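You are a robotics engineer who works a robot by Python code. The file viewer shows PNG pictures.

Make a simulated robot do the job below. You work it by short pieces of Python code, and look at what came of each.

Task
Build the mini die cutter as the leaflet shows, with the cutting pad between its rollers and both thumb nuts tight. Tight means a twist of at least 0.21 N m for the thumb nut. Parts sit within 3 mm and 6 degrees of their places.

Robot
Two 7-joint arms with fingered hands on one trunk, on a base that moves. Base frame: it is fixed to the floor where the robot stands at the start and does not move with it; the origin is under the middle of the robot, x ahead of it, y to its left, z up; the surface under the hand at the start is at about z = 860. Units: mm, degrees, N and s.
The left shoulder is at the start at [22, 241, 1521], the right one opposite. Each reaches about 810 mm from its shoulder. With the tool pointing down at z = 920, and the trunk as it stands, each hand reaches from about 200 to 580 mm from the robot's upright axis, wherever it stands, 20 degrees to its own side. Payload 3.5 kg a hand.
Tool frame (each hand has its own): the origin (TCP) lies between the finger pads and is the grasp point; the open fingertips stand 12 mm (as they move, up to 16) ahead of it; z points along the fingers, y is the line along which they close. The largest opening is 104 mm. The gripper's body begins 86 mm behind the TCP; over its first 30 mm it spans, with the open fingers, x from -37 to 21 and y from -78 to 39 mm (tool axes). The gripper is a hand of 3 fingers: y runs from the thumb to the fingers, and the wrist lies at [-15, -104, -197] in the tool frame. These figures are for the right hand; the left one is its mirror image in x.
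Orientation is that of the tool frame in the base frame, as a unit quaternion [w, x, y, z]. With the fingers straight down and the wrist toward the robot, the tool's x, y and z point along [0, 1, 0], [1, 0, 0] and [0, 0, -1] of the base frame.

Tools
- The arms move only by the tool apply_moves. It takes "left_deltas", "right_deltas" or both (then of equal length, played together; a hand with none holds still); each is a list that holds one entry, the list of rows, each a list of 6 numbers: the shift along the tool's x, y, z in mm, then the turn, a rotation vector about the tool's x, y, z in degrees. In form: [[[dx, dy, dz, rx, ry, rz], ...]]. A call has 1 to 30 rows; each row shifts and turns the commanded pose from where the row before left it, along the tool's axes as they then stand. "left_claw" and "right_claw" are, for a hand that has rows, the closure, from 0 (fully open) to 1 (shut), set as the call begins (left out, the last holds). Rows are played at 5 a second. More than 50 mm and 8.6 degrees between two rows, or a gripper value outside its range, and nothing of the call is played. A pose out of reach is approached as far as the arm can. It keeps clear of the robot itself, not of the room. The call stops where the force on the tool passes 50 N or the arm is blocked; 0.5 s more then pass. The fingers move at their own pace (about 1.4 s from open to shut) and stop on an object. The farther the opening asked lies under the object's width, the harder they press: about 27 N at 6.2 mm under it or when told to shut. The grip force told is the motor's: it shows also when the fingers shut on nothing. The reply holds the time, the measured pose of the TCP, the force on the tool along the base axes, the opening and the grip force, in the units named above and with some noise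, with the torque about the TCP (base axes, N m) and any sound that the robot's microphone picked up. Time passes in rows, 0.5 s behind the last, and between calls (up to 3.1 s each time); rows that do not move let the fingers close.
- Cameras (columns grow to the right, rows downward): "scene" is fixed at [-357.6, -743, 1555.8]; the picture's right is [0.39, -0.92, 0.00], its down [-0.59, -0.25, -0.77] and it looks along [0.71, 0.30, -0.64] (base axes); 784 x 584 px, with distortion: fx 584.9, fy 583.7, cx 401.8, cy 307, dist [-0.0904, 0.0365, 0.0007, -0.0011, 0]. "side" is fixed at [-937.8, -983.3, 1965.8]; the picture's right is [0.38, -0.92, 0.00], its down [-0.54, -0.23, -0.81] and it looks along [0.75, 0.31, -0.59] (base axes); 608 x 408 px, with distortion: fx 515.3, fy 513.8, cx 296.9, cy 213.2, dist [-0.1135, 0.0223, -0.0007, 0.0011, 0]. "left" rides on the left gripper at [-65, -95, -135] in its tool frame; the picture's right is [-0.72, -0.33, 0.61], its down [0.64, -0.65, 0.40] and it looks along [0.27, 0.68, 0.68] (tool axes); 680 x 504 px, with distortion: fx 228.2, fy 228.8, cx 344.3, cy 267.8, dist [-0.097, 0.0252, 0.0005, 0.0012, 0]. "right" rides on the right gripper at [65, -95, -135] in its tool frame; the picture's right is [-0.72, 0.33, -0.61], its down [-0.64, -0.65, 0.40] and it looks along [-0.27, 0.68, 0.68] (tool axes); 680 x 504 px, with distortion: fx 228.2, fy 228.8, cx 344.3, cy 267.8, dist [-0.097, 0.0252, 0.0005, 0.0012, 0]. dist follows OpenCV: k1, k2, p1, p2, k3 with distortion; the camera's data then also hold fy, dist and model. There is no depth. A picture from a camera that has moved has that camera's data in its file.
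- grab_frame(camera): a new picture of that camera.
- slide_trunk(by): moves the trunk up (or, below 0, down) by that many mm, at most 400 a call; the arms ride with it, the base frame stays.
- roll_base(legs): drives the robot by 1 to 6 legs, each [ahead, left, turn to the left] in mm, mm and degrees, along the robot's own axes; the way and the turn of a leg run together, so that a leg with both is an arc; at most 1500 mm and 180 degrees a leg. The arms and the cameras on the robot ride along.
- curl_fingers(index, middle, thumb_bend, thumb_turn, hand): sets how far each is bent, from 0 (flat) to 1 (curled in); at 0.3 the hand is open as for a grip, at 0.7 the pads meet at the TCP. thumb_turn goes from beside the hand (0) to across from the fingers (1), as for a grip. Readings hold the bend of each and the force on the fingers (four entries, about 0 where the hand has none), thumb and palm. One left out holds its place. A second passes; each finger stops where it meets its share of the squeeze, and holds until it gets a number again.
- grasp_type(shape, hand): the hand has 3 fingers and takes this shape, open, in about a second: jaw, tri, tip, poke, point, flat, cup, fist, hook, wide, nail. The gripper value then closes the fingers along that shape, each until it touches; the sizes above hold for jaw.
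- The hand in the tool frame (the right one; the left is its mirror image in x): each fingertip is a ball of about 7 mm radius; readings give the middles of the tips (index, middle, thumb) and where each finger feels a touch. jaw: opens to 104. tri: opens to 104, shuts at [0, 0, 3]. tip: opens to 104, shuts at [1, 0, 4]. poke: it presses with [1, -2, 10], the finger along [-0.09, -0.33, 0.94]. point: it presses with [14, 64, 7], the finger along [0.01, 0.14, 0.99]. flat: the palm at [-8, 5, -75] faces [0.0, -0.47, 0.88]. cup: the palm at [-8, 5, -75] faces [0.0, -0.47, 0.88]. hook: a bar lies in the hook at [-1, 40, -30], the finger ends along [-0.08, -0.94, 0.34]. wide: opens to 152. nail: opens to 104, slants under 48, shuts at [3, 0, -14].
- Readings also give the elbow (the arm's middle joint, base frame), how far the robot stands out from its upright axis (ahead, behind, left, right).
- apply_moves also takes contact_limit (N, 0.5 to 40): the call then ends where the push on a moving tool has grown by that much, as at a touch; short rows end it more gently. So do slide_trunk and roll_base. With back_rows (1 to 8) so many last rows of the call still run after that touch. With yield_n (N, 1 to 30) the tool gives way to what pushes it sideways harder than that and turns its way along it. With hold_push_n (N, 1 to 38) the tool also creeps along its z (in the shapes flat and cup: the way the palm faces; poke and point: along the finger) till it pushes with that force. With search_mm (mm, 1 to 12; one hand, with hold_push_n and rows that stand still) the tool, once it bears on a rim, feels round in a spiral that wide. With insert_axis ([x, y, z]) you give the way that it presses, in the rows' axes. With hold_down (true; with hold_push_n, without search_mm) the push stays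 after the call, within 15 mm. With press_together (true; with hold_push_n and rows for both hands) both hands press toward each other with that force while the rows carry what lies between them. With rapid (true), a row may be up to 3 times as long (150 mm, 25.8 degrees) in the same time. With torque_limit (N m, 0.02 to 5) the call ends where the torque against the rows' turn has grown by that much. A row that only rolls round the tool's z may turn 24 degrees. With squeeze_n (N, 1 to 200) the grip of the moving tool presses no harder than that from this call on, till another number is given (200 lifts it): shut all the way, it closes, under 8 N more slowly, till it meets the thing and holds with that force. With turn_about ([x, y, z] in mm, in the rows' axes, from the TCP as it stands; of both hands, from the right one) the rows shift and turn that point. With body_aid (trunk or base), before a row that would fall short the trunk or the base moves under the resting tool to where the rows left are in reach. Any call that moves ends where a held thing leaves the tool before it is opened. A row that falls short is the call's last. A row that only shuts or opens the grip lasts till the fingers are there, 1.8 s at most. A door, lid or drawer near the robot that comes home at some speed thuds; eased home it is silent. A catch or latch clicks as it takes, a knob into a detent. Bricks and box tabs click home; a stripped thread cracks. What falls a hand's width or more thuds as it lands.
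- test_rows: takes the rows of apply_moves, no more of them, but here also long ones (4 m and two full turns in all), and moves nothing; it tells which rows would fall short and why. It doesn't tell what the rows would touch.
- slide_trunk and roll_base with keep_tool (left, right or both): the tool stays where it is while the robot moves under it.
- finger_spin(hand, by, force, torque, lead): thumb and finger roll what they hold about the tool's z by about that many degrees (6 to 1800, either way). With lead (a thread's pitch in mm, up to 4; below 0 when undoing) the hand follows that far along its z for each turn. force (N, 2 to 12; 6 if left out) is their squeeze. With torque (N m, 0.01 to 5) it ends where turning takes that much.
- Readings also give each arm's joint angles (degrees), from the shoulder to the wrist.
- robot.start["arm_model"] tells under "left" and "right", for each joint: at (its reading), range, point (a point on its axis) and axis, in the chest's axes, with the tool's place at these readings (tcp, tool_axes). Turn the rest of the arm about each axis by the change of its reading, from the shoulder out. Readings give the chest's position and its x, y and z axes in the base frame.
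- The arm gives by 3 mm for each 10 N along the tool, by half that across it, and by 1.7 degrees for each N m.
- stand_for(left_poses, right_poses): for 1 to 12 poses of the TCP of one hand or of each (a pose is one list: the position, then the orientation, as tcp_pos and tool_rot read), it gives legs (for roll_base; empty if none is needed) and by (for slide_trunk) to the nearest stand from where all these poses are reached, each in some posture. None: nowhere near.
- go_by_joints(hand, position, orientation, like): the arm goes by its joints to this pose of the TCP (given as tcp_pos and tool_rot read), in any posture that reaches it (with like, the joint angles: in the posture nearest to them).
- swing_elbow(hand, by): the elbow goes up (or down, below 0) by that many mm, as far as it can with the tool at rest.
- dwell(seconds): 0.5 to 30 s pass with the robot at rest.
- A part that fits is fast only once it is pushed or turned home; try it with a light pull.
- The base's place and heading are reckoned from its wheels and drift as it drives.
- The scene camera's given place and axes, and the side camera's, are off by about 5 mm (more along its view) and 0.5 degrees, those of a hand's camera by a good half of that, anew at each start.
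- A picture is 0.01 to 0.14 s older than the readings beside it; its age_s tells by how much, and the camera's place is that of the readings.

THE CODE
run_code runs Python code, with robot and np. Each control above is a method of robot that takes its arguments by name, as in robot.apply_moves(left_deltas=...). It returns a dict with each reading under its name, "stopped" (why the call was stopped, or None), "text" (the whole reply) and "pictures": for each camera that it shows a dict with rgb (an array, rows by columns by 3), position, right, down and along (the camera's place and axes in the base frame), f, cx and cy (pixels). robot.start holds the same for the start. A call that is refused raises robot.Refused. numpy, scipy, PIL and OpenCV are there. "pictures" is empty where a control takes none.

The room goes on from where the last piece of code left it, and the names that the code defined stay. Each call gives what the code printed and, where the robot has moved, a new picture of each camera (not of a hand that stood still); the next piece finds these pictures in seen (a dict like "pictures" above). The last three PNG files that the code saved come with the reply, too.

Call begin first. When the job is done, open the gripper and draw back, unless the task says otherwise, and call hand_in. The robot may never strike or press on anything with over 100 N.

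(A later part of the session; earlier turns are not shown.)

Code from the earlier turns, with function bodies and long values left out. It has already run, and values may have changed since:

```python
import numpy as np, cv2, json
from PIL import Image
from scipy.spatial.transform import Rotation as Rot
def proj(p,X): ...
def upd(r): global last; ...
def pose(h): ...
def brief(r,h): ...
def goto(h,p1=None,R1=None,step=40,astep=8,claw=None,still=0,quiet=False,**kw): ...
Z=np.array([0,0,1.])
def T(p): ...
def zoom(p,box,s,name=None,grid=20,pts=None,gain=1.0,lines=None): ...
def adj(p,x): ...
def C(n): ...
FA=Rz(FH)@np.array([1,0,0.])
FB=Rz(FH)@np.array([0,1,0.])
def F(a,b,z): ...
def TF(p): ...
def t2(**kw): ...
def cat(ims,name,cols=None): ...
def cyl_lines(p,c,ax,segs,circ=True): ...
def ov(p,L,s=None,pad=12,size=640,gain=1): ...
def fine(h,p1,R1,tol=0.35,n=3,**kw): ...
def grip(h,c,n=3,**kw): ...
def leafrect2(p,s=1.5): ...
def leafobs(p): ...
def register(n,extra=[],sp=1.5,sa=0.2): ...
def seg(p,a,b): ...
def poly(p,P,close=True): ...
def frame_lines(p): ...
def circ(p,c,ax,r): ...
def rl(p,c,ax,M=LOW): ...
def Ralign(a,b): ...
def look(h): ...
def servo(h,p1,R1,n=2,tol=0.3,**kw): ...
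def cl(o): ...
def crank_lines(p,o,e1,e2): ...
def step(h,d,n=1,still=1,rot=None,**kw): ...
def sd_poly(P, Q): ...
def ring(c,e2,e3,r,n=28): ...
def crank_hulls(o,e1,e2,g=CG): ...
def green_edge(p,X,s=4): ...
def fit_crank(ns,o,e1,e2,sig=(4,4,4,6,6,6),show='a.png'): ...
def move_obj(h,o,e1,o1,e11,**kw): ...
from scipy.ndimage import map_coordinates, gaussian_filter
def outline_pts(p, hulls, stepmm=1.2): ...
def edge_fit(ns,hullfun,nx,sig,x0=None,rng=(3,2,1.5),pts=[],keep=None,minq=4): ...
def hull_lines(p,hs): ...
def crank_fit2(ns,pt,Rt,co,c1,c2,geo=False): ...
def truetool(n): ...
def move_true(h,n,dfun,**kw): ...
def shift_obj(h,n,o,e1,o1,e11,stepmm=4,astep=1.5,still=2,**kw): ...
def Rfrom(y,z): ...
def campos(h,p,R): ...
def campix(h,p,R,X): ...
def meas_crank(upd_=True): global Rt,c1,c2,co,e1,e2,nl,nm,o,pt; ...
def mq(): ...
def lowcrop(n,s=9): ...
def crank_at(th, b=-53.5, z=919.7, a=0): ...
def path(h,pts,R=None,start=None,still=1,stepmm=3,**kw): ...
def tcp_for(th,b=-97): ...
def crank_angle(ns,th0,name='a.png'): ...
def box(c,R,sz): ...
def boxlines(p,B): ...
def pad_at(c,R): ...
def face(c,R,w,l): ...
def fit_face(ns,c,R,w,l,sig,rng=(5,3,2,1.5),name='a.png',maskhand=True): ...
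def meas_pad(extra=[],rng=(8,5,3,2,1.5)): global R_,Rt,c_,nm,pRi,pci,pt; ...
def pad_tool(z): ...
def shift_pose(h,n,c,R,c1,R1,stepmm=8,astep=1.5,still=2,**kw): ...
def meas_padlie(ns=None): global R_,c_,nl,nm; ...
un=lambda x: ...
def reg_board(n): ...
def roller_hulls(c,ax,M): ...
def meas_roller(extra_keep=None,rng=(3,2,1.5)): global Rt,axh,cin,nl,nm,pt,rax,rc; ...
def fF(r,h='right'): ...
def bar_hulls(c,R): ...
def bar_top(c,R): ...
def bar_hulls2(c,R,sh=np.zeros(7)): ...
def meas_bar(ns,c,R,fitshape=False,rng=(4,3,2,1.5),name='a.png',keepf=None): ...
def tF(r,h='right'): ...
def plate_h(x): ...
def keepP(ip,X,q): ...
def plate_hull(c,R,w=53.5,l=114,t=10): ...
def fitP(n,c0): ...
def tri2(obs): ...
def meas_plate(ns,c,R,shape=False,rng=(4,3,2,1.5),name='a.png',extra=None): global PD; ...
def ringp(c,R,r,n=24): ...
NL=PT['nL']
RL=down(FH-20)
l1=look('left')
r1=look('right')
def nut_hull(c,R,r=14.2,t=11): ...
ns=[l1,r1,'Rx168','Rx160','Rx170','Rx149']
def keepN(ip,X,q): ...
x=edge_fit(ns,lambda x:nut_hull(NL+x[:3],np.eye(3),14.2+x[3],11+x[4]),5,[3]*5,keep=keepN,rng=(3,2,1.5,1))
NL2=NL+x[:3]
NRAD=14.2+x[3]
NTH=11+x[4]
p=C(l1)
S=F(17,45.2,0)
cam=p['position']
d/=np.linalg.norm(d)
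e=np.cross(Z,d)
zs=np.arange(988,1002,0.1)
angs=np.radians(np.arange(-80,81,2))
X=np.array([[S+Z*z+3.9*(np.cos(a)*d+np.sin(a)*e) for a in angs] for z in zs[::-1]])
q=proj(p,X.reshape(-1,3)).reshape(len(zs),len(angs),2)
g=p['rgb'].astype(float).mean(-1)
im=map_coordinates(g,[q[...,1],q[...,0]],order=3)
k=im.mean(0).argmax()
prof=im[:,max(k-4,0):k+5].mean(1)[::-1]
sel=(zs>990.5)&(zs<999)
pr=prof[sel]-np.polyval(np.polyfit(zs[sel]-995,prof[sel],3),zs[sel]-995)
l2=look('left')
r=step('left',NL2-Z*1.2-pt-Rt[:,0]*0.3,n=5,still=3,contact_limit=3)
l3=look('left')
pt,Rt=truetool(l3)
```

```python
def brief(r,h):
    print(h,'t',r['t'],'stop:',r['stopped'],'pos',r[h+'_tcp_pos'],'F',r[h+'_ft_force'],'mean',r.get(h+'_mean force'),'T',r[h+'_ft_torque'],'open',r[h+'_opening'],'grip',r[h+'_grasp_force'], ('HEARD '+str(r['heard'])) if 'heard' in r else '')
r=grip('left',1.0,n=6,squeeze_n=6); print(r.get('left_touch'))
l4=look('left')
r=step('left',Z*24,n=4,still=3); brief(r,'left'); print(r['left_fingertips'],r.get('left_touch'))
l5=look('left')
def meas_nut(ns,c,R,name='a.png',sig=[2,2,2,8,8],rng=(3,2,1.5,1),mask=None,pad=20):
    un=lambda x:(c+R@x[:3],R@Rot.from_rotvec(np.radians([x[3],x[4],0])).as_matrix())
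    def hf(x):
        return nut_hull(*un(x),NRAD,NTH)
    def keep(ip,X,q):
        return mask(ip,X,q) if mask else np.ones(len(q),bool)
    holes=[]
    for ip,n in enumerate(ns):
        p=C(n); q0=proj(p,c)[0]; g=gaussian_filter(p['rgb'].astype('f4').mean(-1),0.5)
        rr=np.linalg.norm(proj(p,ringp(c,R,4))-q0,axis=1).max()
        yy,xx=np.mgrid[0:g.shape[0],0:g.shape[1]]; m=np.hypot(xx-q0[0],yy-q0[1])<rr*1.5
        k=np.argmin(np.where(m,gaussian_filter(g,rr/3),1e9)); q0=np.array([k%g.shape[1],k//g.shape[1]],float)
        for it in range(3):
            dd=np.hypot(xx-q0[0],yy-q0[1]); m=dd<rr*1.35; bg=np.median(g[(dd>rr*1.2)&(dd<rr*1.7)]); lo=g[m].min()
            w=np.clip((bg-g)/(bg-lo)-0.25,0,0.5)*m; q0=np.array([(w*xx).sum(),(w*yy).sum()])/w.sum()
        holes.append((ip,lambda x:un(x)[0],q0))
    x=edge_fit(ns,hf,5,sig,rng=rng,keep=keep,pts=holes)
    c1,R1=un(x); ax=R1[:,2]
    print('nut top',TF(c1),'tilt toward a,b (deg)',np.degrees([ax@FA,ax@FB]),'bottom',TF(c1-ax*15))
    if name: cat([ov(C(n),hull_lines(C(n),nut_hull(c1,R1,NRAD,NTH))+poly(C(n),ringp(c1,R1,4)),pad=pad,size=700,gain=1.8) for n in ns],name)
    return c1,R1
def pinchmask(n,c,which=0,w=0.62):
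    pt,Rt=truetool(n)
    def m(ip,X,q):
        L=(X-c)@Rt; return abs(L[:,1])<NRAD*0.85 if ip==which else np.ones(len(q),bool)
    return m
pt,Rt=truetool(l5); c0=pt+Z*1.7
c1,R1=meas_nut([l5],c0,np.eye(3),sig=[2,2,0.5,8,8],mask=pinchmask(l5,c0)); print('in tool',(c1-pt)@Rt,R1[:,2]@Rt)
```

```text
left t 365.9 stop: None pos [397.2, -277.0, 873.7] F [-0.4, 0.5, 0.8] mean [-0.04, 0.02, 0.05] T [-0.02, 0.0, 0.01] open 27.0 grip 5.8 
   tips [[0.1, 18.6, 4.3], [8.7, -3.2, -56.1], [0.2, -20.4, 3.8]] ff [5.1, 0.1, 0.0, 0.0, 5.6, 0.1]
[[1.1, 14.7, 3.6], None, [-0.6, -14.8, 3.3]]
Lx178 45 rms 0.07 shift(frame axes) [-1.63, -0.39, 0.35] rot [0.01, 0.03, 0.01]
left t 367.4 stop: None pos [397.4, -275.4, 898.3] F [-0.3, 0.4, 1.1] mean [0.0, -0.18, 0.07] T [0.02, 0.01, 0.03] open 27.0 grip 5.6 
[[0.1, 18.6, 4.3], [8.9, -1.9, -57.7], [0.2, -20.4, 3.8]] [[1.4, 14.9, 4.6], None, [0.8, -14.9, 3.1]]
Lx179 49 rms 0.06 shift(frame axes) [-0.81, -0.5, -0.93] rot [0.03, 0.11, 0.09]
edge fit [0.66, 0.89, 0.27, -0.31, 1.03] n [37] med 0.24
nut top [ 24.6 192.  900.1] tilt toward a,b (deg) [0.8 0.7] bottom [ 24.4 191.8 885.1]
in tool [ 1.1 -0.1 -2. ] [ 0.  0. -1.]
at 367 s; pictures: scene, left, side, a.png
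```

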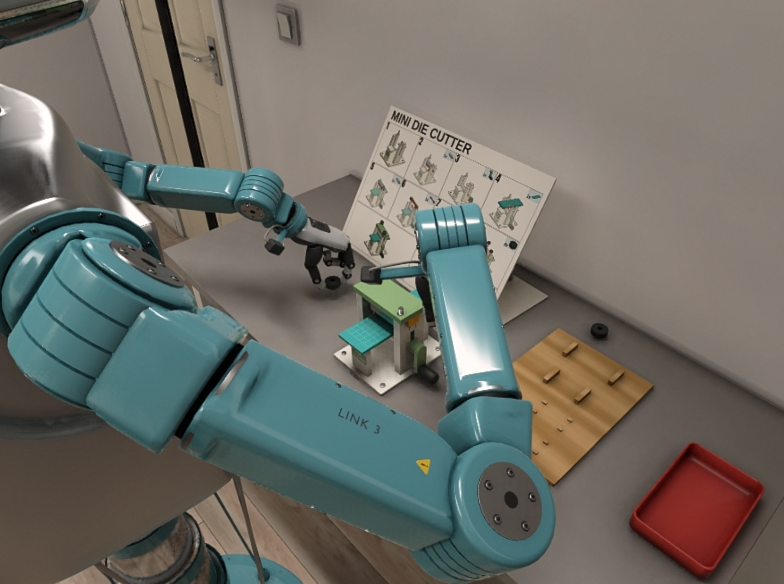

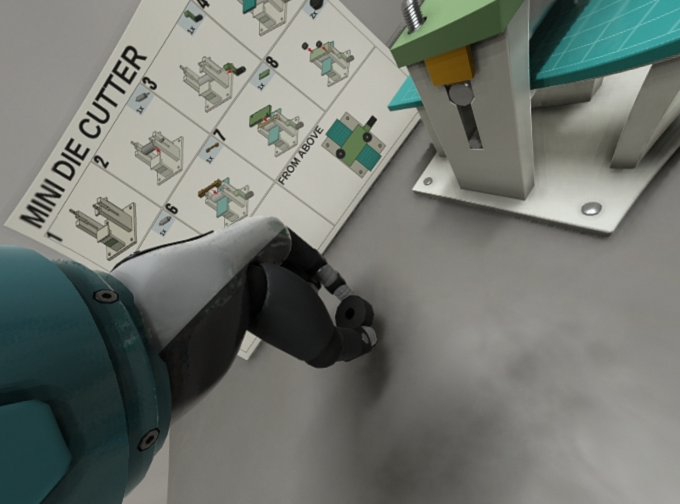

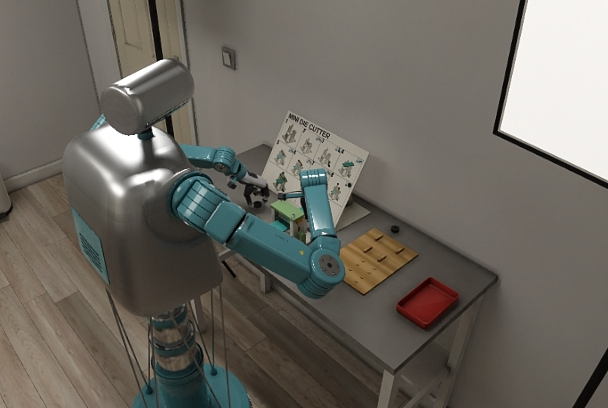

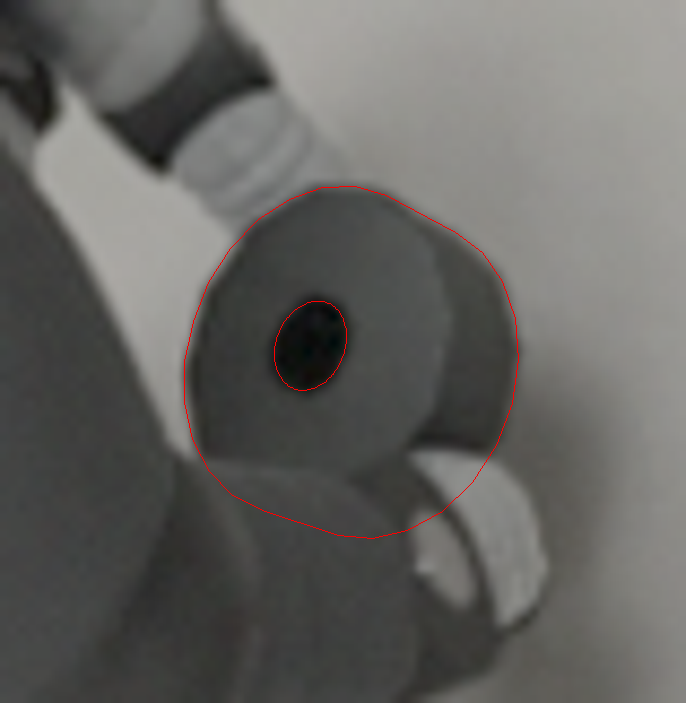

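```python
SBL=F(17,45.2,0); SFR=F(-17,-45.2,0)
p0,_=pose('left')
r=goto('left',np.r_[p0[:2],1040],RL,step=20)
r=goto('left',SBL+Z*1040-RL[:,0]*1.0,RL,step=15)
r=goto('left',SBL+Z*1024-RL[:,0]*1.0,RL,step=6,still=3,contact_limit=3)
l6=look('left'); r6=look('right')
pt,Rt=truetool(l6); c0=pt+Rt@np.array([1.1,-0.1,-2.0]); print('tool',TF(pt),np.degrees(Rot.from_matrix(Rt@RL.T).as_rotvec()))
c1,R1=meas_nut([l6],c0,np.eye(3),sig=[2,2,0.5,8,8],mask=pinchmask(l6,c0),name=None); print('in tool',(c1-pt)@Rt)
def show_nut(ns,c,R,S,name='a.png',pad=14,gain=1.7):
    ims=[]
    for n in ns:
        p=C(n); st=np.vstack([ringp(S+Z*z,np.eye(3),3.9) for z in (989.7,1000.5)])
        L=hull_lines(p,nut_hull(c,R,NRAD,NTH))+poly(p,ringp(c,R,4))+hull_lines(p,[st])
        ims.append(ov(p,L,pad=pad,size=520,gain=gain))
    for n in ns:
        p=C(n); st=np.vstack([ringp(S+Z*z,np.eye(3),3.9) for z in (989.7,1000.5)])
        A=np.vstack(hull_lines(p,nut_hull(c,R,NRAD,NTH))+hull_lines(p,[st])); lo=A.min(0)-pad; hi=A.max(0)+pad
        ims.append(zoom(p,(*lo,*hi),520/max(hi-lo),grid=0,gain=gain))
    cat(ims,name,len(ns))
show_nut([l6,r6],c1,R1,SBL)
```

```text
left t 369.4 stop: None pos [396.6, -274.6, 1039.8] F [0.0, 0.4, -0.3] mean None T [-0.04, 0.0, 0.01] open 27.0 grip 6.4 
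   err [-0.8  0.8 -0.2] ang [-0.3  0.  -0.2]
left t 371.9 stop: None pos [330.8, -409.3, 1039.0] F [-0.2, 0.7, -0.2] mean None T [-0.03, 0.01, 0.01] open 27.0 grip 6.0 
   err [ 1.5 -2.7 -1. ] ang [-0.   0.1  0.3]
left t 373.3 stop: None pos [328.7, -406.9, 1025.5] F [-0.1, 0.9, -0.2] mean [0.08, 0.28, -0.42] T [-0.02, 0.02, 0.01] open 27.0 grip 6.1 
   err [-0.6 -0.3  1.5] ang [ 0.1 -0.3  0. ]
Lx180 9 rms 0.05 shift(frame axes) [0.27, 0.22, -0.46] rot [-0.04, 0.03, -0.03]
Rx181 26 rms 0.16 shift(frame axes) [1.8, 1.69, 0.04] rot [0.01, -0.03, -0.09]
tool [  14.7   44.1 1024.6] [ 0.2 -0.3 -0. ]
edge fit [0.11, 0.2, 0.23, -0.84, 2.13] n [38] med 0.15
nut top [  15.    45.4 1026.8] tilt toward a,b (deg) [1.6 1.6] bottom [  14.6   45.  1011.8]
in tool [ 1.3 -0.2 -2.2]
at 373 s; pictures: scene, left, side, a.png
```

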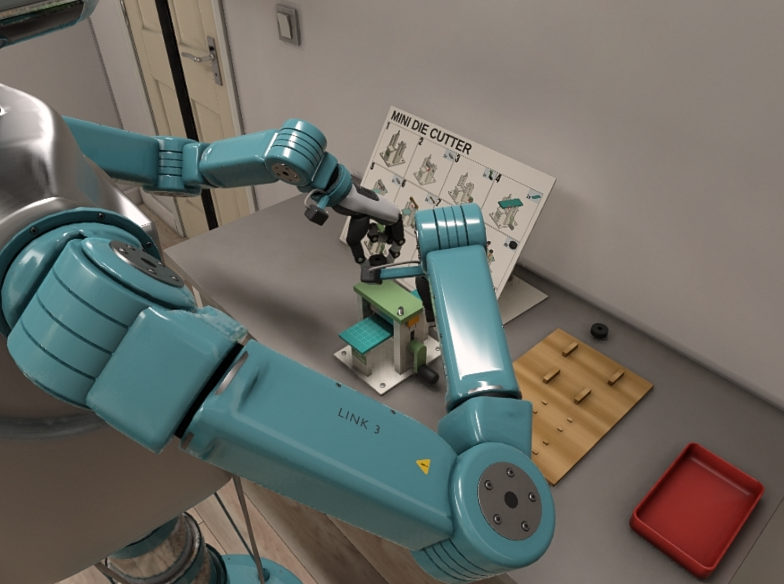

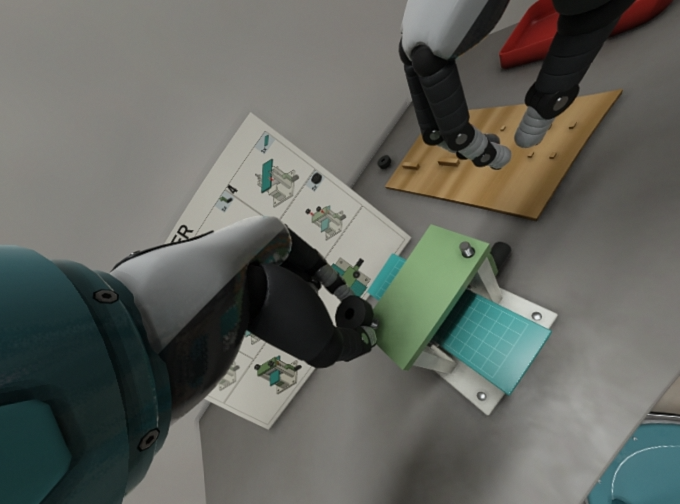

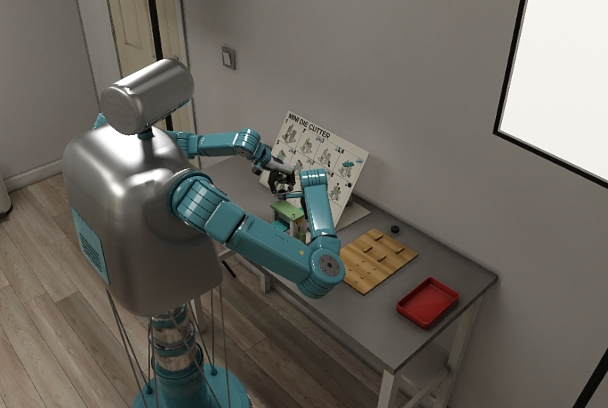

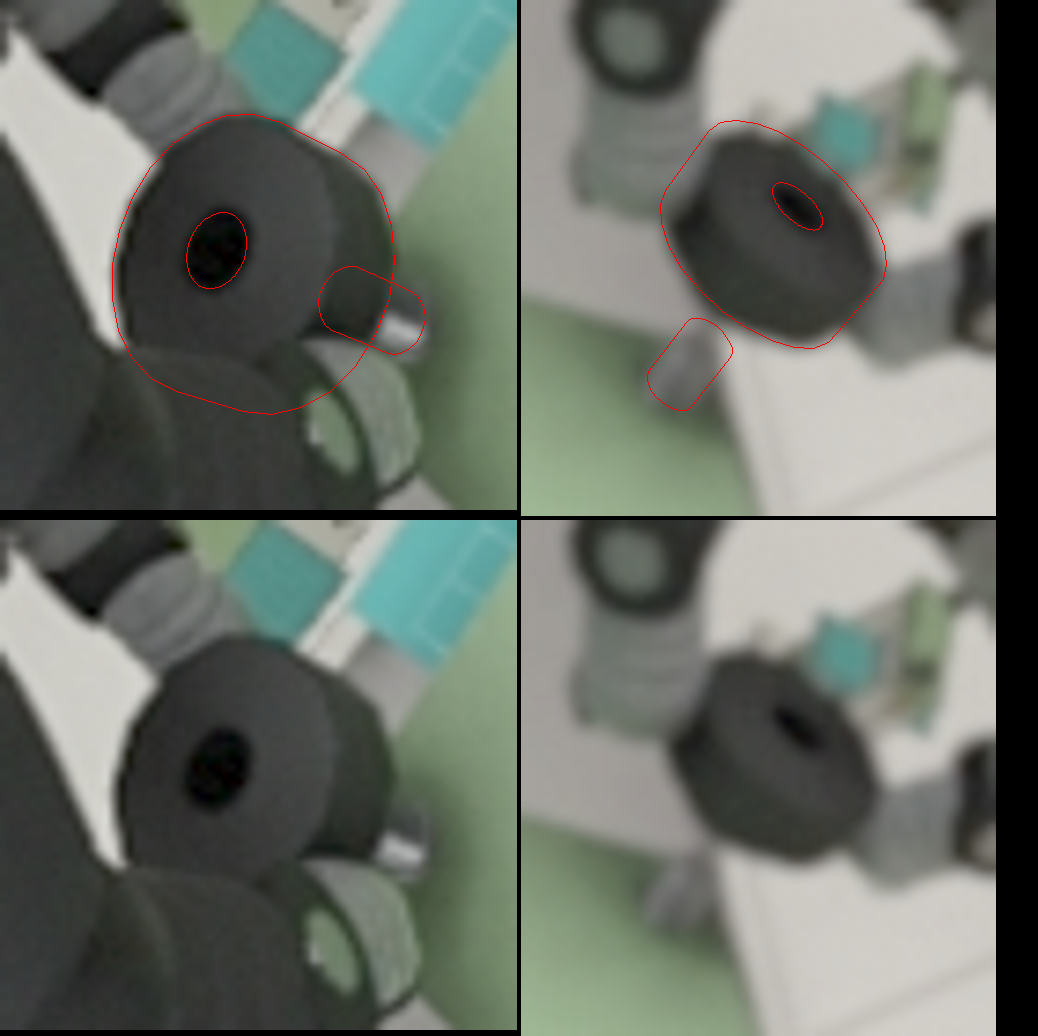

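```python
def nut_now(h='left',inh=(1.2,-0.15,-2.1),S=None,name='a.png'):
    o='right' if h=='left' else 'left'
    a=look(h); b=look(o); pt,Rt=truetool(a); c0=pt+Rt@np.array(inh)
    def mk(ip,X,q):
        L=(X-c0)@Rt; return abs(L[:,1])<NRAD*0.8
    c1,R1=meas_nut([a,b],c0,np.eye(3),sig=[2,2,2,5,5],mask=mk,name=None); print('tool',TF(pt),'in tool',(c1-pt)@Rt)
    if name: show_nut([a,b],c1,R1,S,name)
    return a,b,c1,R1
r=step('left',FA*2.2-Z*9,n=4,still=3,contact_limit=2); brief(r,'left')
a,b,c1,R1=nut_now(S=SBL)
```

```text
left t 374.9 stop: None pos [330.4, -406.1, 1015.7] F [1.2, 0.6, 0.1] mean [-0.15, 0.37, -0.25] T [-0.01, 0.0, 0.01] open 25.5 grip 5.7 
Lx182 11 rms 0.05 shift(frame axes) [-0.33, 0.38, 0.01] rot [-0.02, 0.0, -0.06]
Rx183 27 rms 0.1 shift(frame axes) [1.78, 1.87, -0.17] rot [0.03, -0.01, -0.04]
edge fit [0.46, 0.81, -0.48, -2.28, 1.2] n [36, 22] med 0.22
nut top [  17.3   46.4 1016.3] tilt toward a,b (deg) [0.2 2.6] bottom [  17.3   45.7 1001.4]
tool [  17.    44.3 1014.7] in tool [ 2.1 -0.4 -1.6]
at 375 s; pictures: scene, left, side, a.png
```

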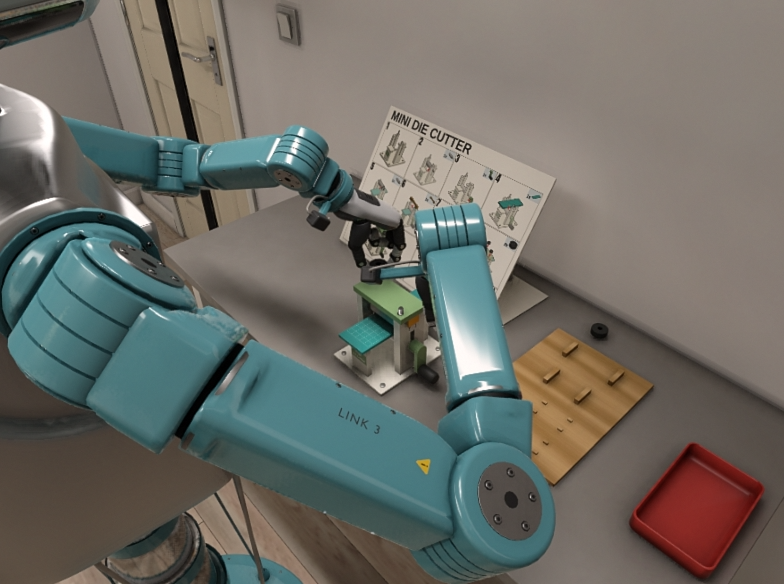

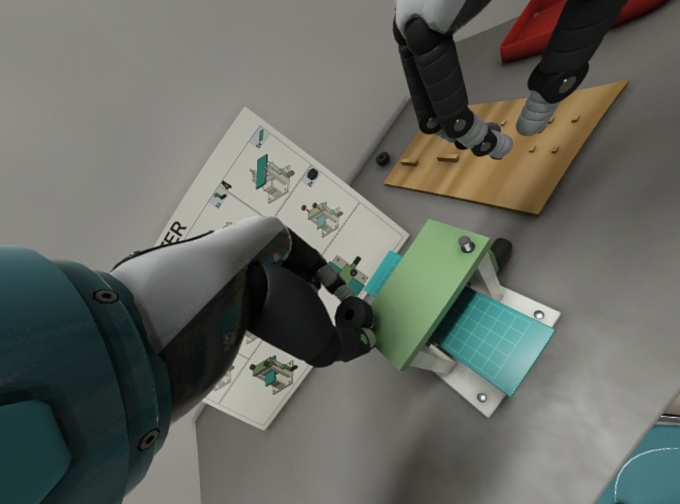

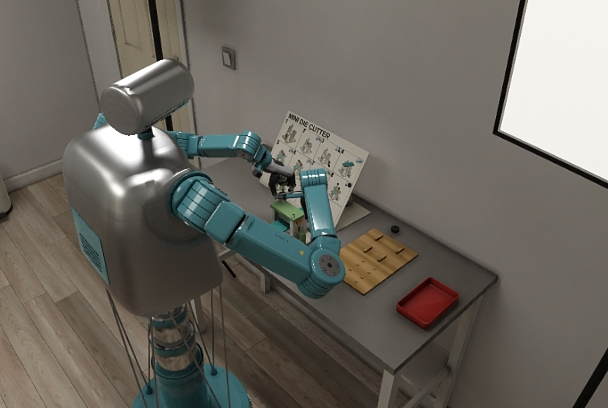

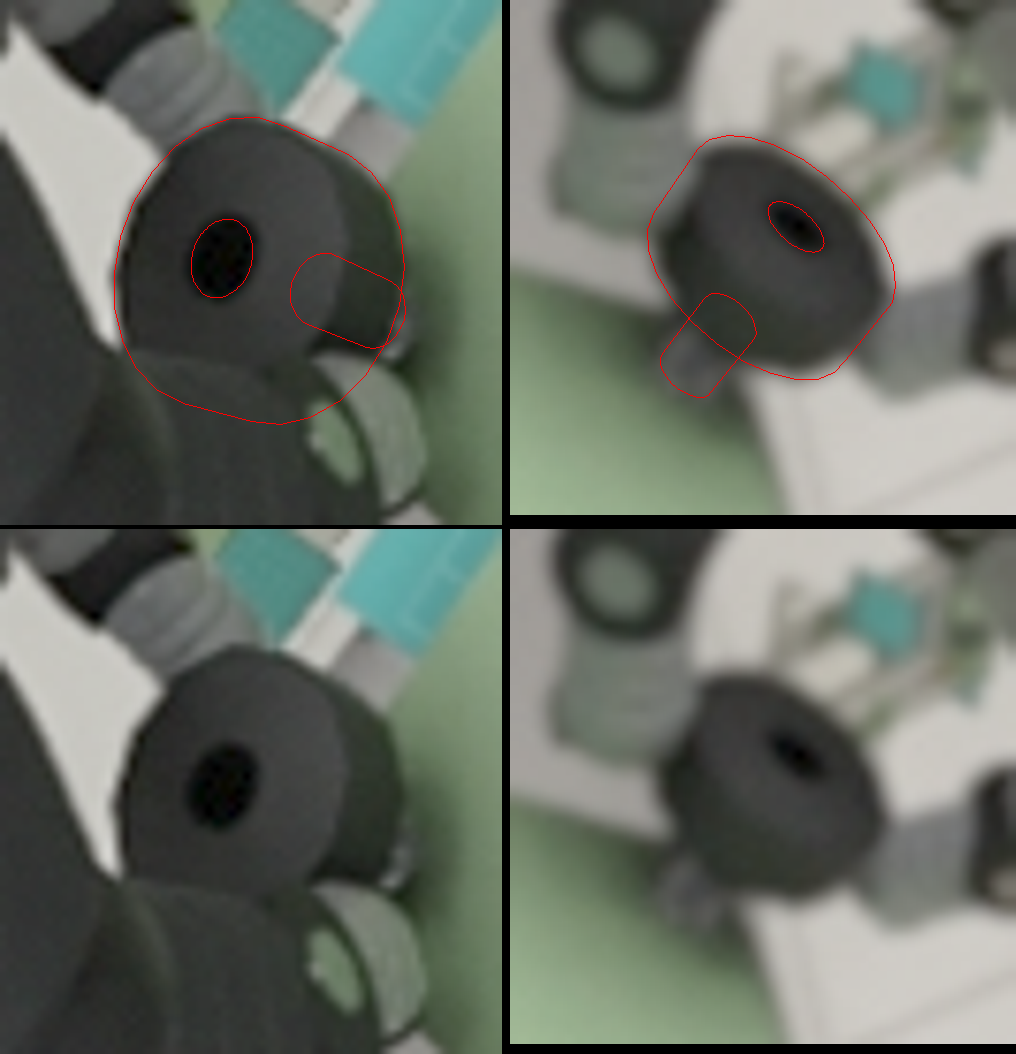

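```python
def fFh(r,h): return np.array(r.get(h+'_mean force',r[h+'_ft_force']))@np.c_[FA,FB,Z]
for k in range(8):
    r=step('left',-Z*1.0+(-FB*0.5 if k==0 else 0),n=1,still=3,contact_limit=2.5); f=fFh(r,'left'); print(TF(pose('left')[0]),f,r['stopped'],r['left_opening'],r.get('heard'))
    if r['stopped'] or f[2]>1.0: break
a,b,c1,R1=nut_now(inh=(2,-0.3,-1.8),S=SBL)
```

```text
[  16.    44.3 1013.6] [-0.4  0.2 -0. ] None 26.2 None
[  17.7   44.3 1012.9] [ 0.3  0.1 -0.3] None 27.1 None
[  17.7   44.3 1011.5] [ 0.1 -0.3 -0.3] None 27.1 None
[  17.2   43.8 1010.2] [-0.3  0.1 -0.2] None 26.1 None
[  17.2   44.5 1010.8] [-0.4  0.2  0.3] None 26.1 None
[  16.7   44.1 1009. ] [ 0.5 -0.8  0.1] None 26.2 None
[  16.6   43.8 1008.7] [-0.1  0.   0.9] None 25.8 None
[  16.5   43.8 1008.5] [ 0.2 -0.6  2.5] None 25.9 None
Lx184 11 rms 0.06 shift(frame axes) [-0.51, 0.28, -0.3] rot [-0.04, 0.02, -0.02]
Rx185 31 rms 0.1 shift(frame axes) [1.79, 1.73, -0.08] rot [0.03, -0.02, -0.05]
edge fit [0.67, -0.62, -0.89, -0.88, -1.33] n [36, 21] med 0.25
nut top [  18.2   45.5 1009. ] tilt toward a,b (deg) [-1.6  0.3] bottom [ 18.6  45.4 994. ]
tool [  17.    43.8 1008. ] in tool [ 2.   0.6 -0.9]
at 383 s; pictures: scene, left, side, a.png
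```

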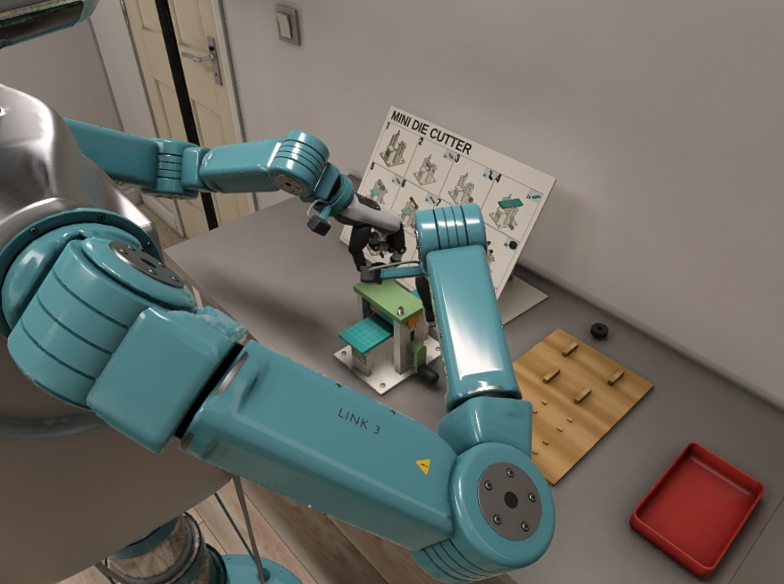

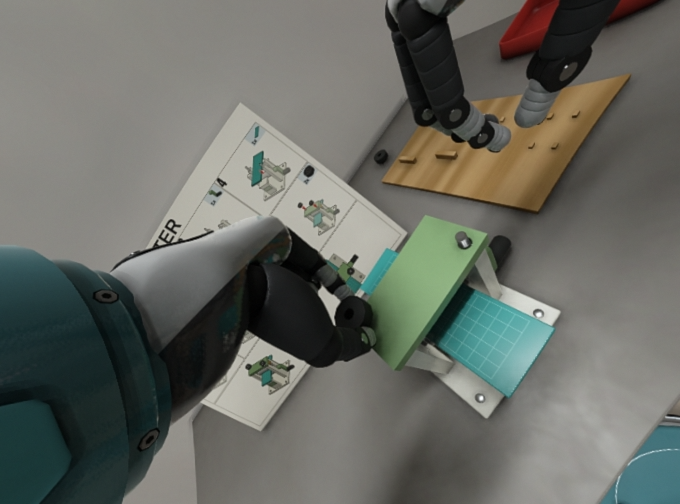

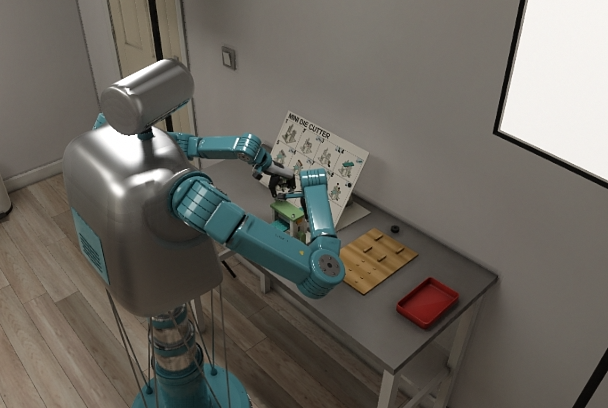

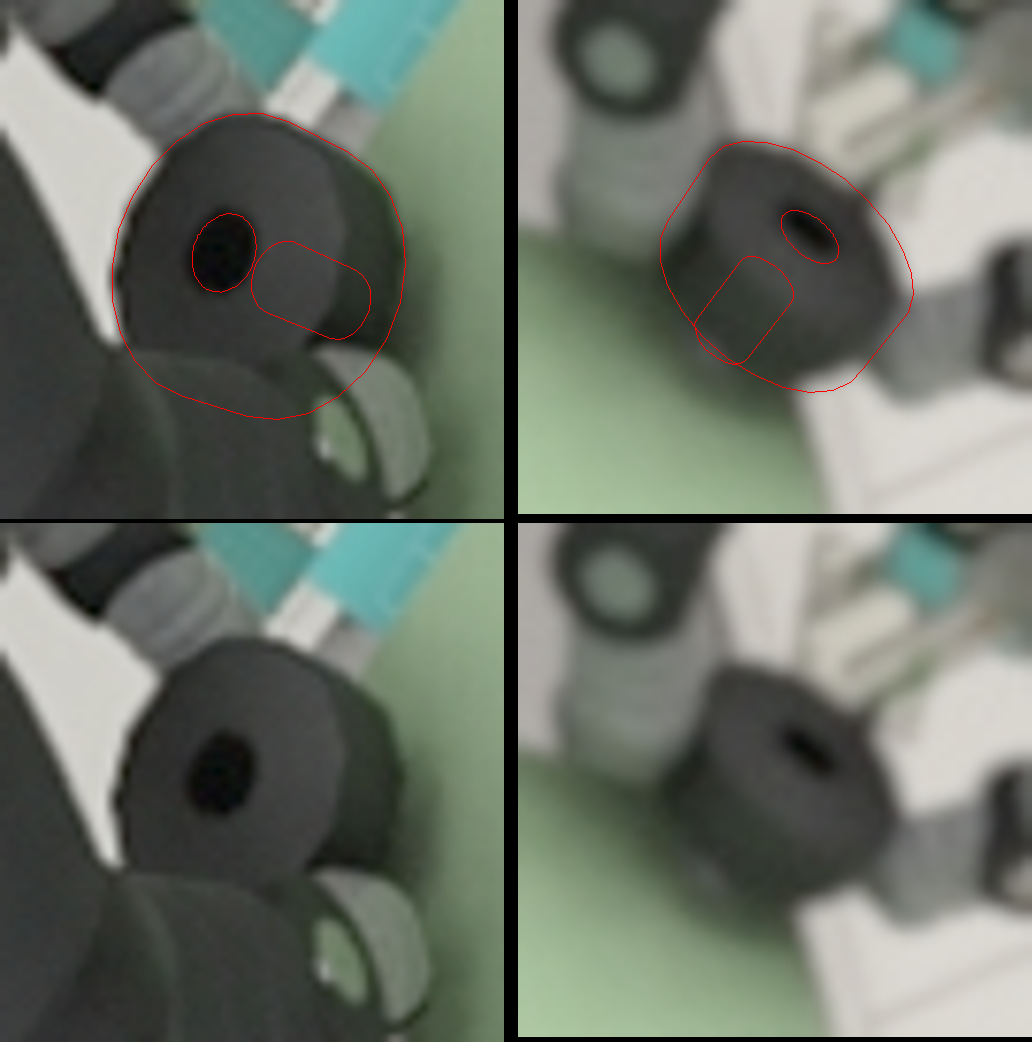

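```python
r=step('left',RL[:,0]*1.0,n=1,still=3); brief(r,'left')
r=upd(robot.finger_spin(hand='left',by=180,force=6,torque=0.1,lead=1.25)); print(r['text'])
a,b,c1,R1=nut_now(inh=(1,0,-1.8),S=SBL)
```

```text
left t 383.8 stop: None pos [329.7, -405.8, 1008.2] F [-1.0, -1.7, 2.4] mean [-0.77, -1.33, 1.91] T [-0.01, 0.0, 0.04] open 26.3 grip 5.9 
t: 398.5
left_tcp_pos: [330.9, -406.2, 1006.9]
left_tool_rot: [0.0, 0.921, 0.39, 0.003]
left_ft_force: [-0.4, 0.9, -0.2]
left_ft_torque: [-0.02, 0.01, 0.04]
left_opening: 34.0
left_grasp_force: 0.1
left_shape: tip
left_bend: [0.56, 0.96, 0.57, 1.0]
left_finger forces: [0.0, 0.0, 0.1, 0.1, 0.0, 0.0]
left_fingertips: [[-0.7, 24.4, 3.8], [9.1, -2.9, -51.8], [-0.8, -24.7, 3.5]]
left_joint angles: [57.1, 17.9, -66.5, 105.8, 27.7, -85.8, 52.7]
left_elbow: [290.0, -53.8, 1135.3]
right_tcp_pos: [231.4, -536.3, 1031.0]
right_tool_rot: [0.002, 0.571, 0.821, 0.003]
right_ft_force: [0.9, 0.6, -0.6]
right_ft_torque: [0.03, 0.02, 0.0]
right_opening: 12.5
right_grasp_force: 4.3
right_shape: jaw
right_bend: [0.7, 0.67, 0.65, 1.0]
right_finger forces: [0.0, 0.0, 0.1, 0.0, 0.0, 0.0]
right_fingertips: [[6.1, 10.0, 2.6], [-10.9, 10.3, 3.2], [-0.9, -8.7, 0.6]]
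right_joint angles: [44.2, 46.6, -44.3, 120.3, 57.6, -72.5, 10.3]
right_elbow: [-105.0, -697.7, 1146.4]
trunk travel left (down, up): [-396.0, 358.0]
robot x, y, heading: [-100.6, -210.1, -25.0]
stands out: [519.0, 240.0, 372.0, 521.0]
chest position: [-78.6, -220.3, 1301.9]
chest axes: [[0.904, -0.4228, -0.0637], [0.4237, 0.9058, 0.0], [0.0577, -0.027, 0.998]]
fingers rolled: 179.0
strokes: 7
Lx186 12 rms 0.06 shift(frame axes) [-0.61, -0.65, -0.38] rot [0.03, 0.09, 0.02]
Rx187 31 rms 0.1 shift(frame axes) [1.78, 1.8, -0.24] rot [0.04, -0.01, -0.04]
edge fit [0.17, -0.86, -0.05, -0.13, -1.25] n [41, 20] med 0.21
nut top [  18.2   45.6 1007.8] tilt toward a,b (deg) [-1.2 -0.4] bottom [ 18.5  45.7 992.8]
tool [  17.4   45.3 1006. ] in tool [ 0.5  0.7 -1.7]
at 398 s; pictures: scene, left, side, a.png
```

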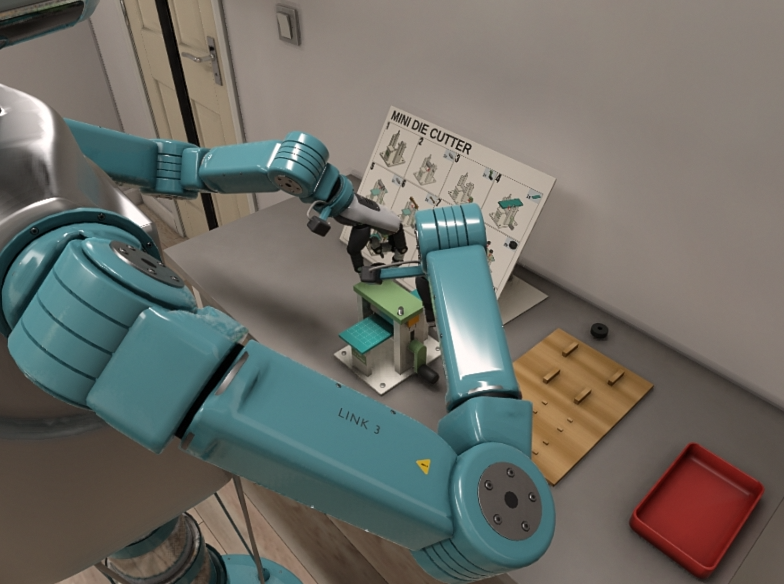

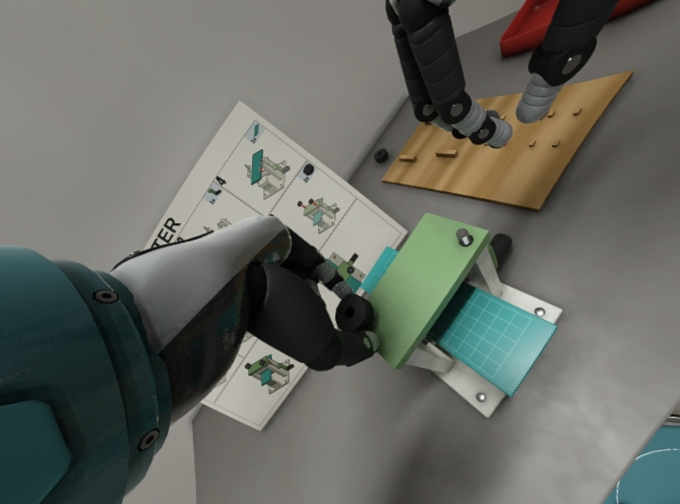

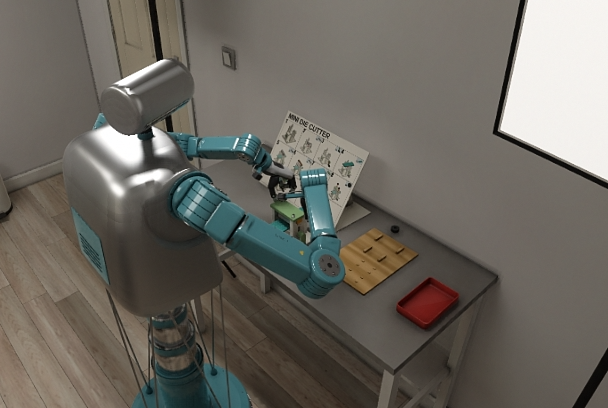

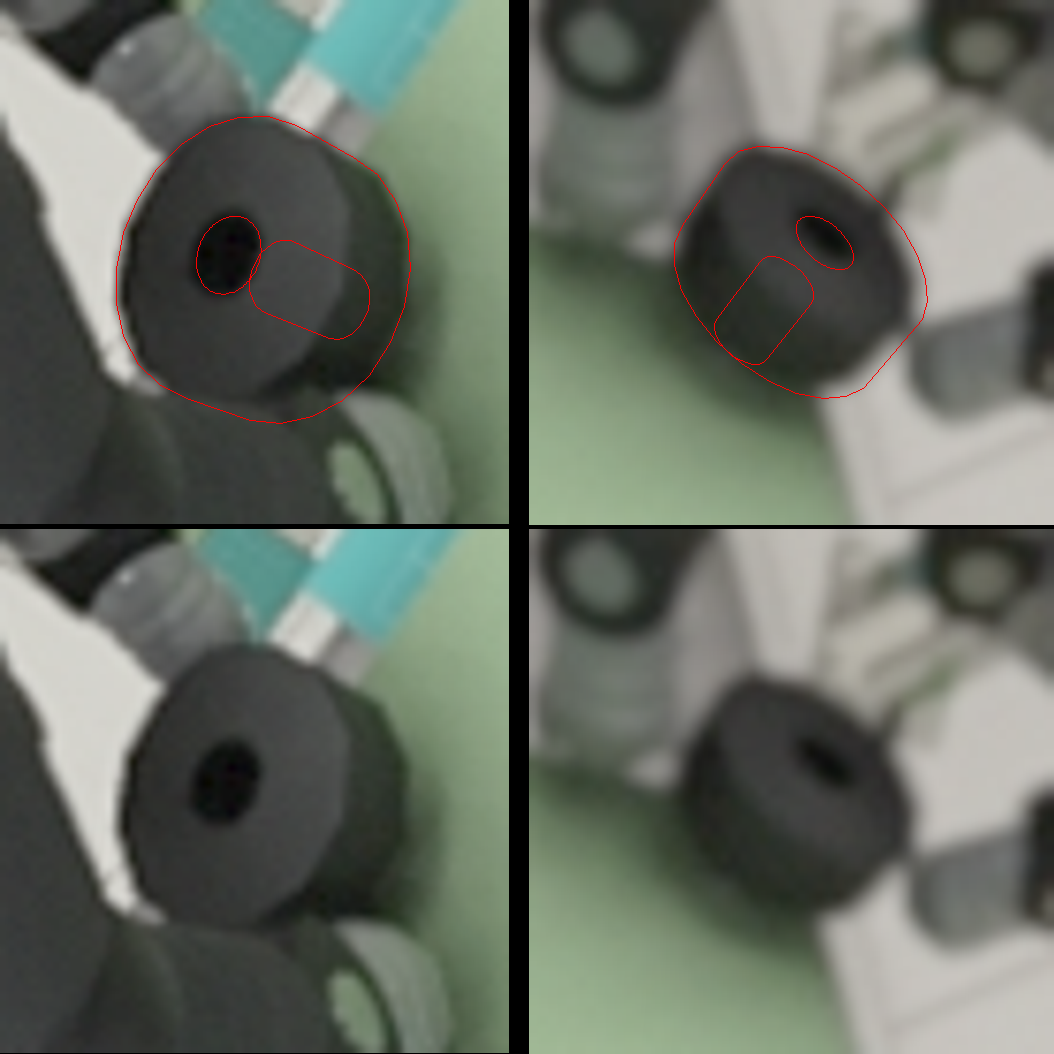

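```python
def hole_px(n,c,r_=4):
    p=C(n); q0=proj(p,c)[0]; g=gaussian_filter(p['rgb'].astype('f4').mean(-1),0.5)
    rr=np.linalg.norm(proj(p,ringp(c,np.eye(3),r_))-q0,axis=1).max()
    yy,xx=np.mgrid[0:g.shape[0],0:g.shape[1]]; m=np.hypot(xx-q0[0],yy-q0[1])<rr*1.0
    k=np.argmin(np.where(m,gaussian_filter(g,rr/3),1e9)); q0=np.array([k%g.shape[1],k//g.shape[1]],float)
    for it in range(3):
        dd=np.hypot(xx-q0[0],yy-q0[1]); m=dd<rr*1.2; bg=np.median(g[(dd>rr*1.1)&(dd<rr*1.5)]); lo=g[m].min()
        w=np.clip((bg-g)/(bg-lo)-0.3,0,0.5)*m; q0=np.array([(w*xx).sum(),(w*yy).sum()])/w.sum()
    return q0
def nut_z(n,S,z0=1008):
    q=hole_px(n,S+Z*z0); zs=np.arange(z0-8,z0+8,0.05); e=np.linalg.norm(proj(C(n),S+zs[:,None]*Z)-q,axis=1); k=e.argmin(); return round(zs[k],2),round(e[k],2),q
for n in ['Lx184','Rx185','Lx186','Rx187']: print(n,nut_z(n,SBL))
def spin(h,**kw):
    r=upd(robot.finger_spin(hand=h,**kw)); brief(r,h)
    print({k:v for k,v in r.items() if not k.startswith(('left_','right_','chest','trunk','robot','stands','pictures','text','arm_model'))}); return r
r=spin('left',by=360,force=6,torque=0.12,lead=1.25)
a=look('left'); b=look('right'); print(nut_z(a,SBL,1007),nut_z(b,SBL,1007),TF(truetool(a)[0]))
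show_nut([a,b],SBL+Z*nut_z(b,SBL,1007)[0],np.eye(3),SBL)
```

```text
Lx184 (np.float64(1010.85), np.float64(0.24), array([348.3, 313.7]))
Rx185 (np.float64(1010.6), np.float64(0.24), array([311.3, 177.5]))
Lx186 (np.float64(1009.85), np.float64(0.28), array([349., 312.]))
Rx187 (np.float64(1010.0), np.float64(0.31), array([310.9, 177.8]))
left t 425.1 stop: None pos [330.9, -406.3, 1004.6] F [-0.7, 1.3, 0.2] mean [0.06, -0.06, 0.04] T [0.0, 0.01, 0.01] open 32.2 grip 0.1 
{'stopped': None, 't': 425.1, 'fingers rolled': 358.0, 'strokes': 12}
Lx188 12 rms 0.06 shift(frame axes) [-0.71, -0.6, -0.63] rot [0.0, 0.11, 0.0]
Rx189 31 rms 0.1 shift(frame axes) [1.8, 1.83, -0.25] rot [0.04, -0.01, -0.04]
(np.float64(1008.15), np.float64(0.32), array([349.2, 312.1])) (np.float64(1007.95), np.float64(0.02), array([309.7, 178.8])) [  17.1   45.3 1005. ]
at 425 s; pictures: scene, side, a.png
```

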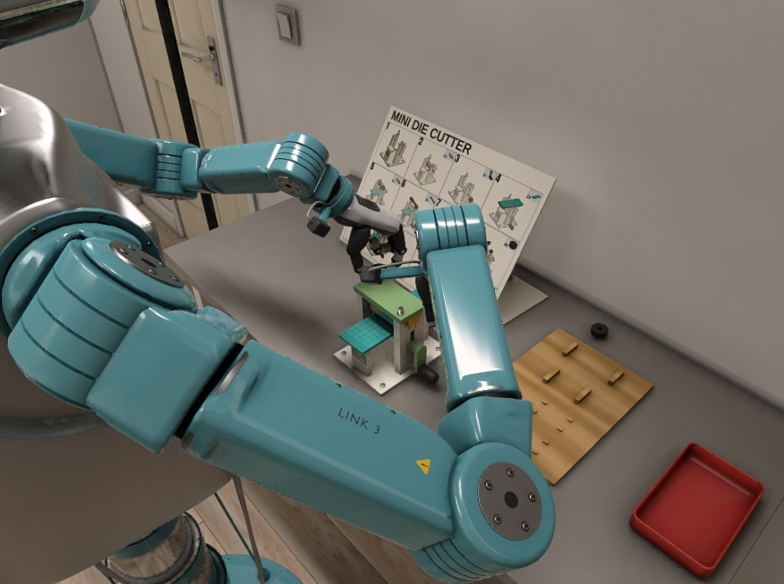

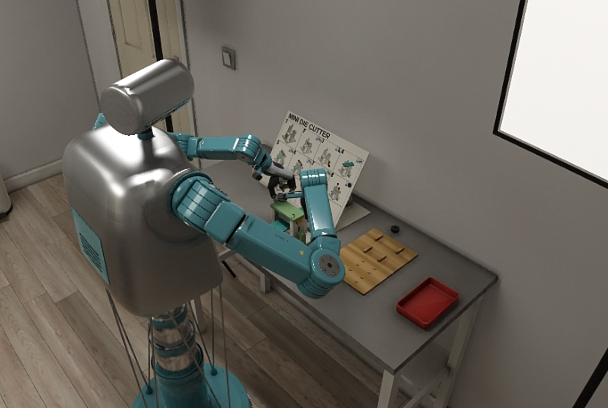

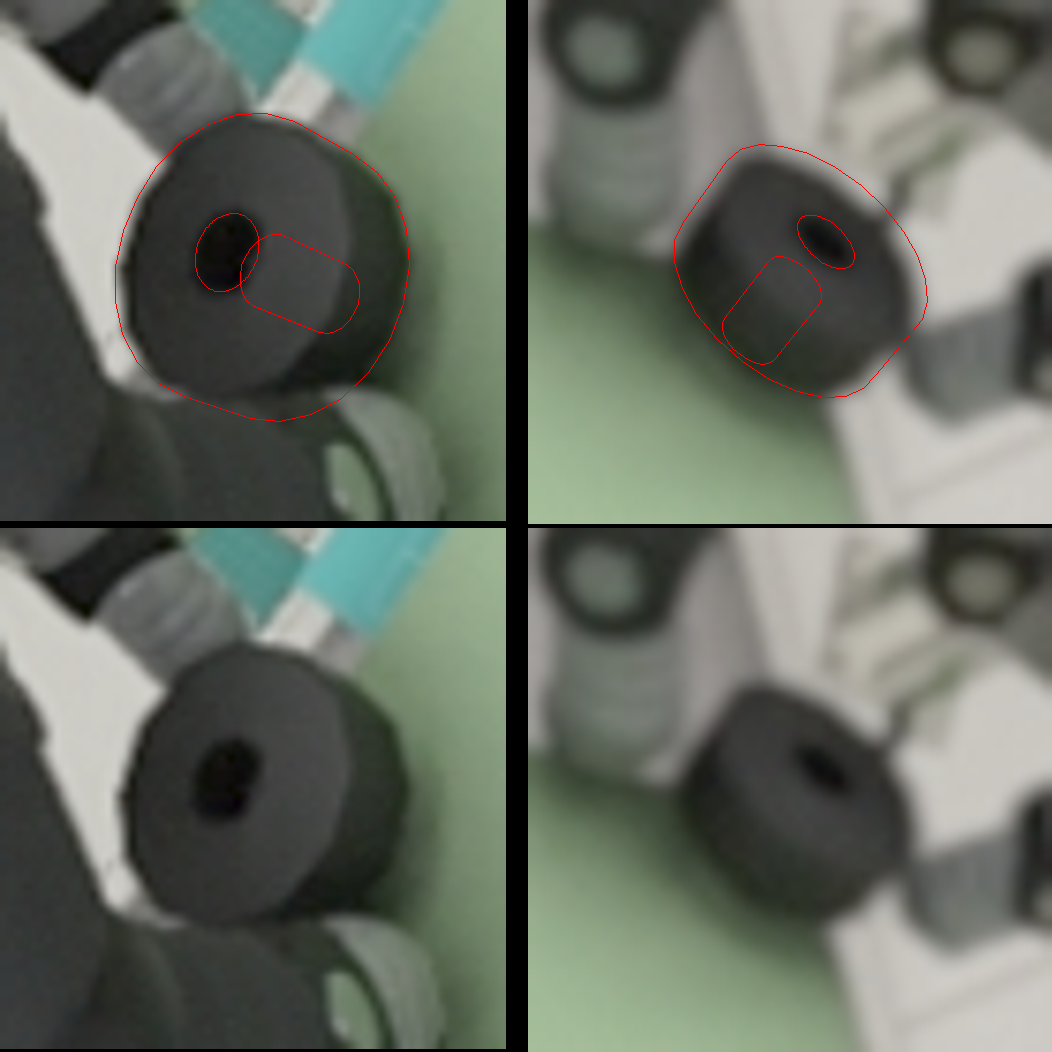

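```python
r=spin('left',by=880,force=7,torque=0.12,lead=1.4)
a=look('left'); b=look('right'); print(nut_z(a,SBL,1005),nut_z(b,SBL,1005),TF(truetool(a)[0]))
show_nut([a,b],SBL+Z*nut_z(b,SBL,1005)[0],np.eye(3),SBL)
```

```text
left t 482.2 stop: the twist at the wrist rose to the torque asked for pos [330.5, -407.6, 1005.6] F [-0.1, -0.4, -0.7] mean [0.09, -0.01, 0.08] T [0.01, 0.01, -0.01] open 35.4 grip 0.1 
{'stopped': 'the twist at the wrist rose to the torque asked for', 't': 482.2, 'fingers rolled': 655.0, 'strokes': 21}
Lx190 no leaflet
Rx191 28 rms 0.14 shift(frame axes) [1.67, 1.98, 0.15] rot [0.02, -0.06, 0.01]
(np.float64(1005.85), np.float64(0.42), array([351.3, 313.9])) (np.float64(1006.55), np.float64(0.15), array([309.3, 180.1])) [  17.8   43.8 1004.5]
at 482 s; pictures: scene, left, side, a.png
```

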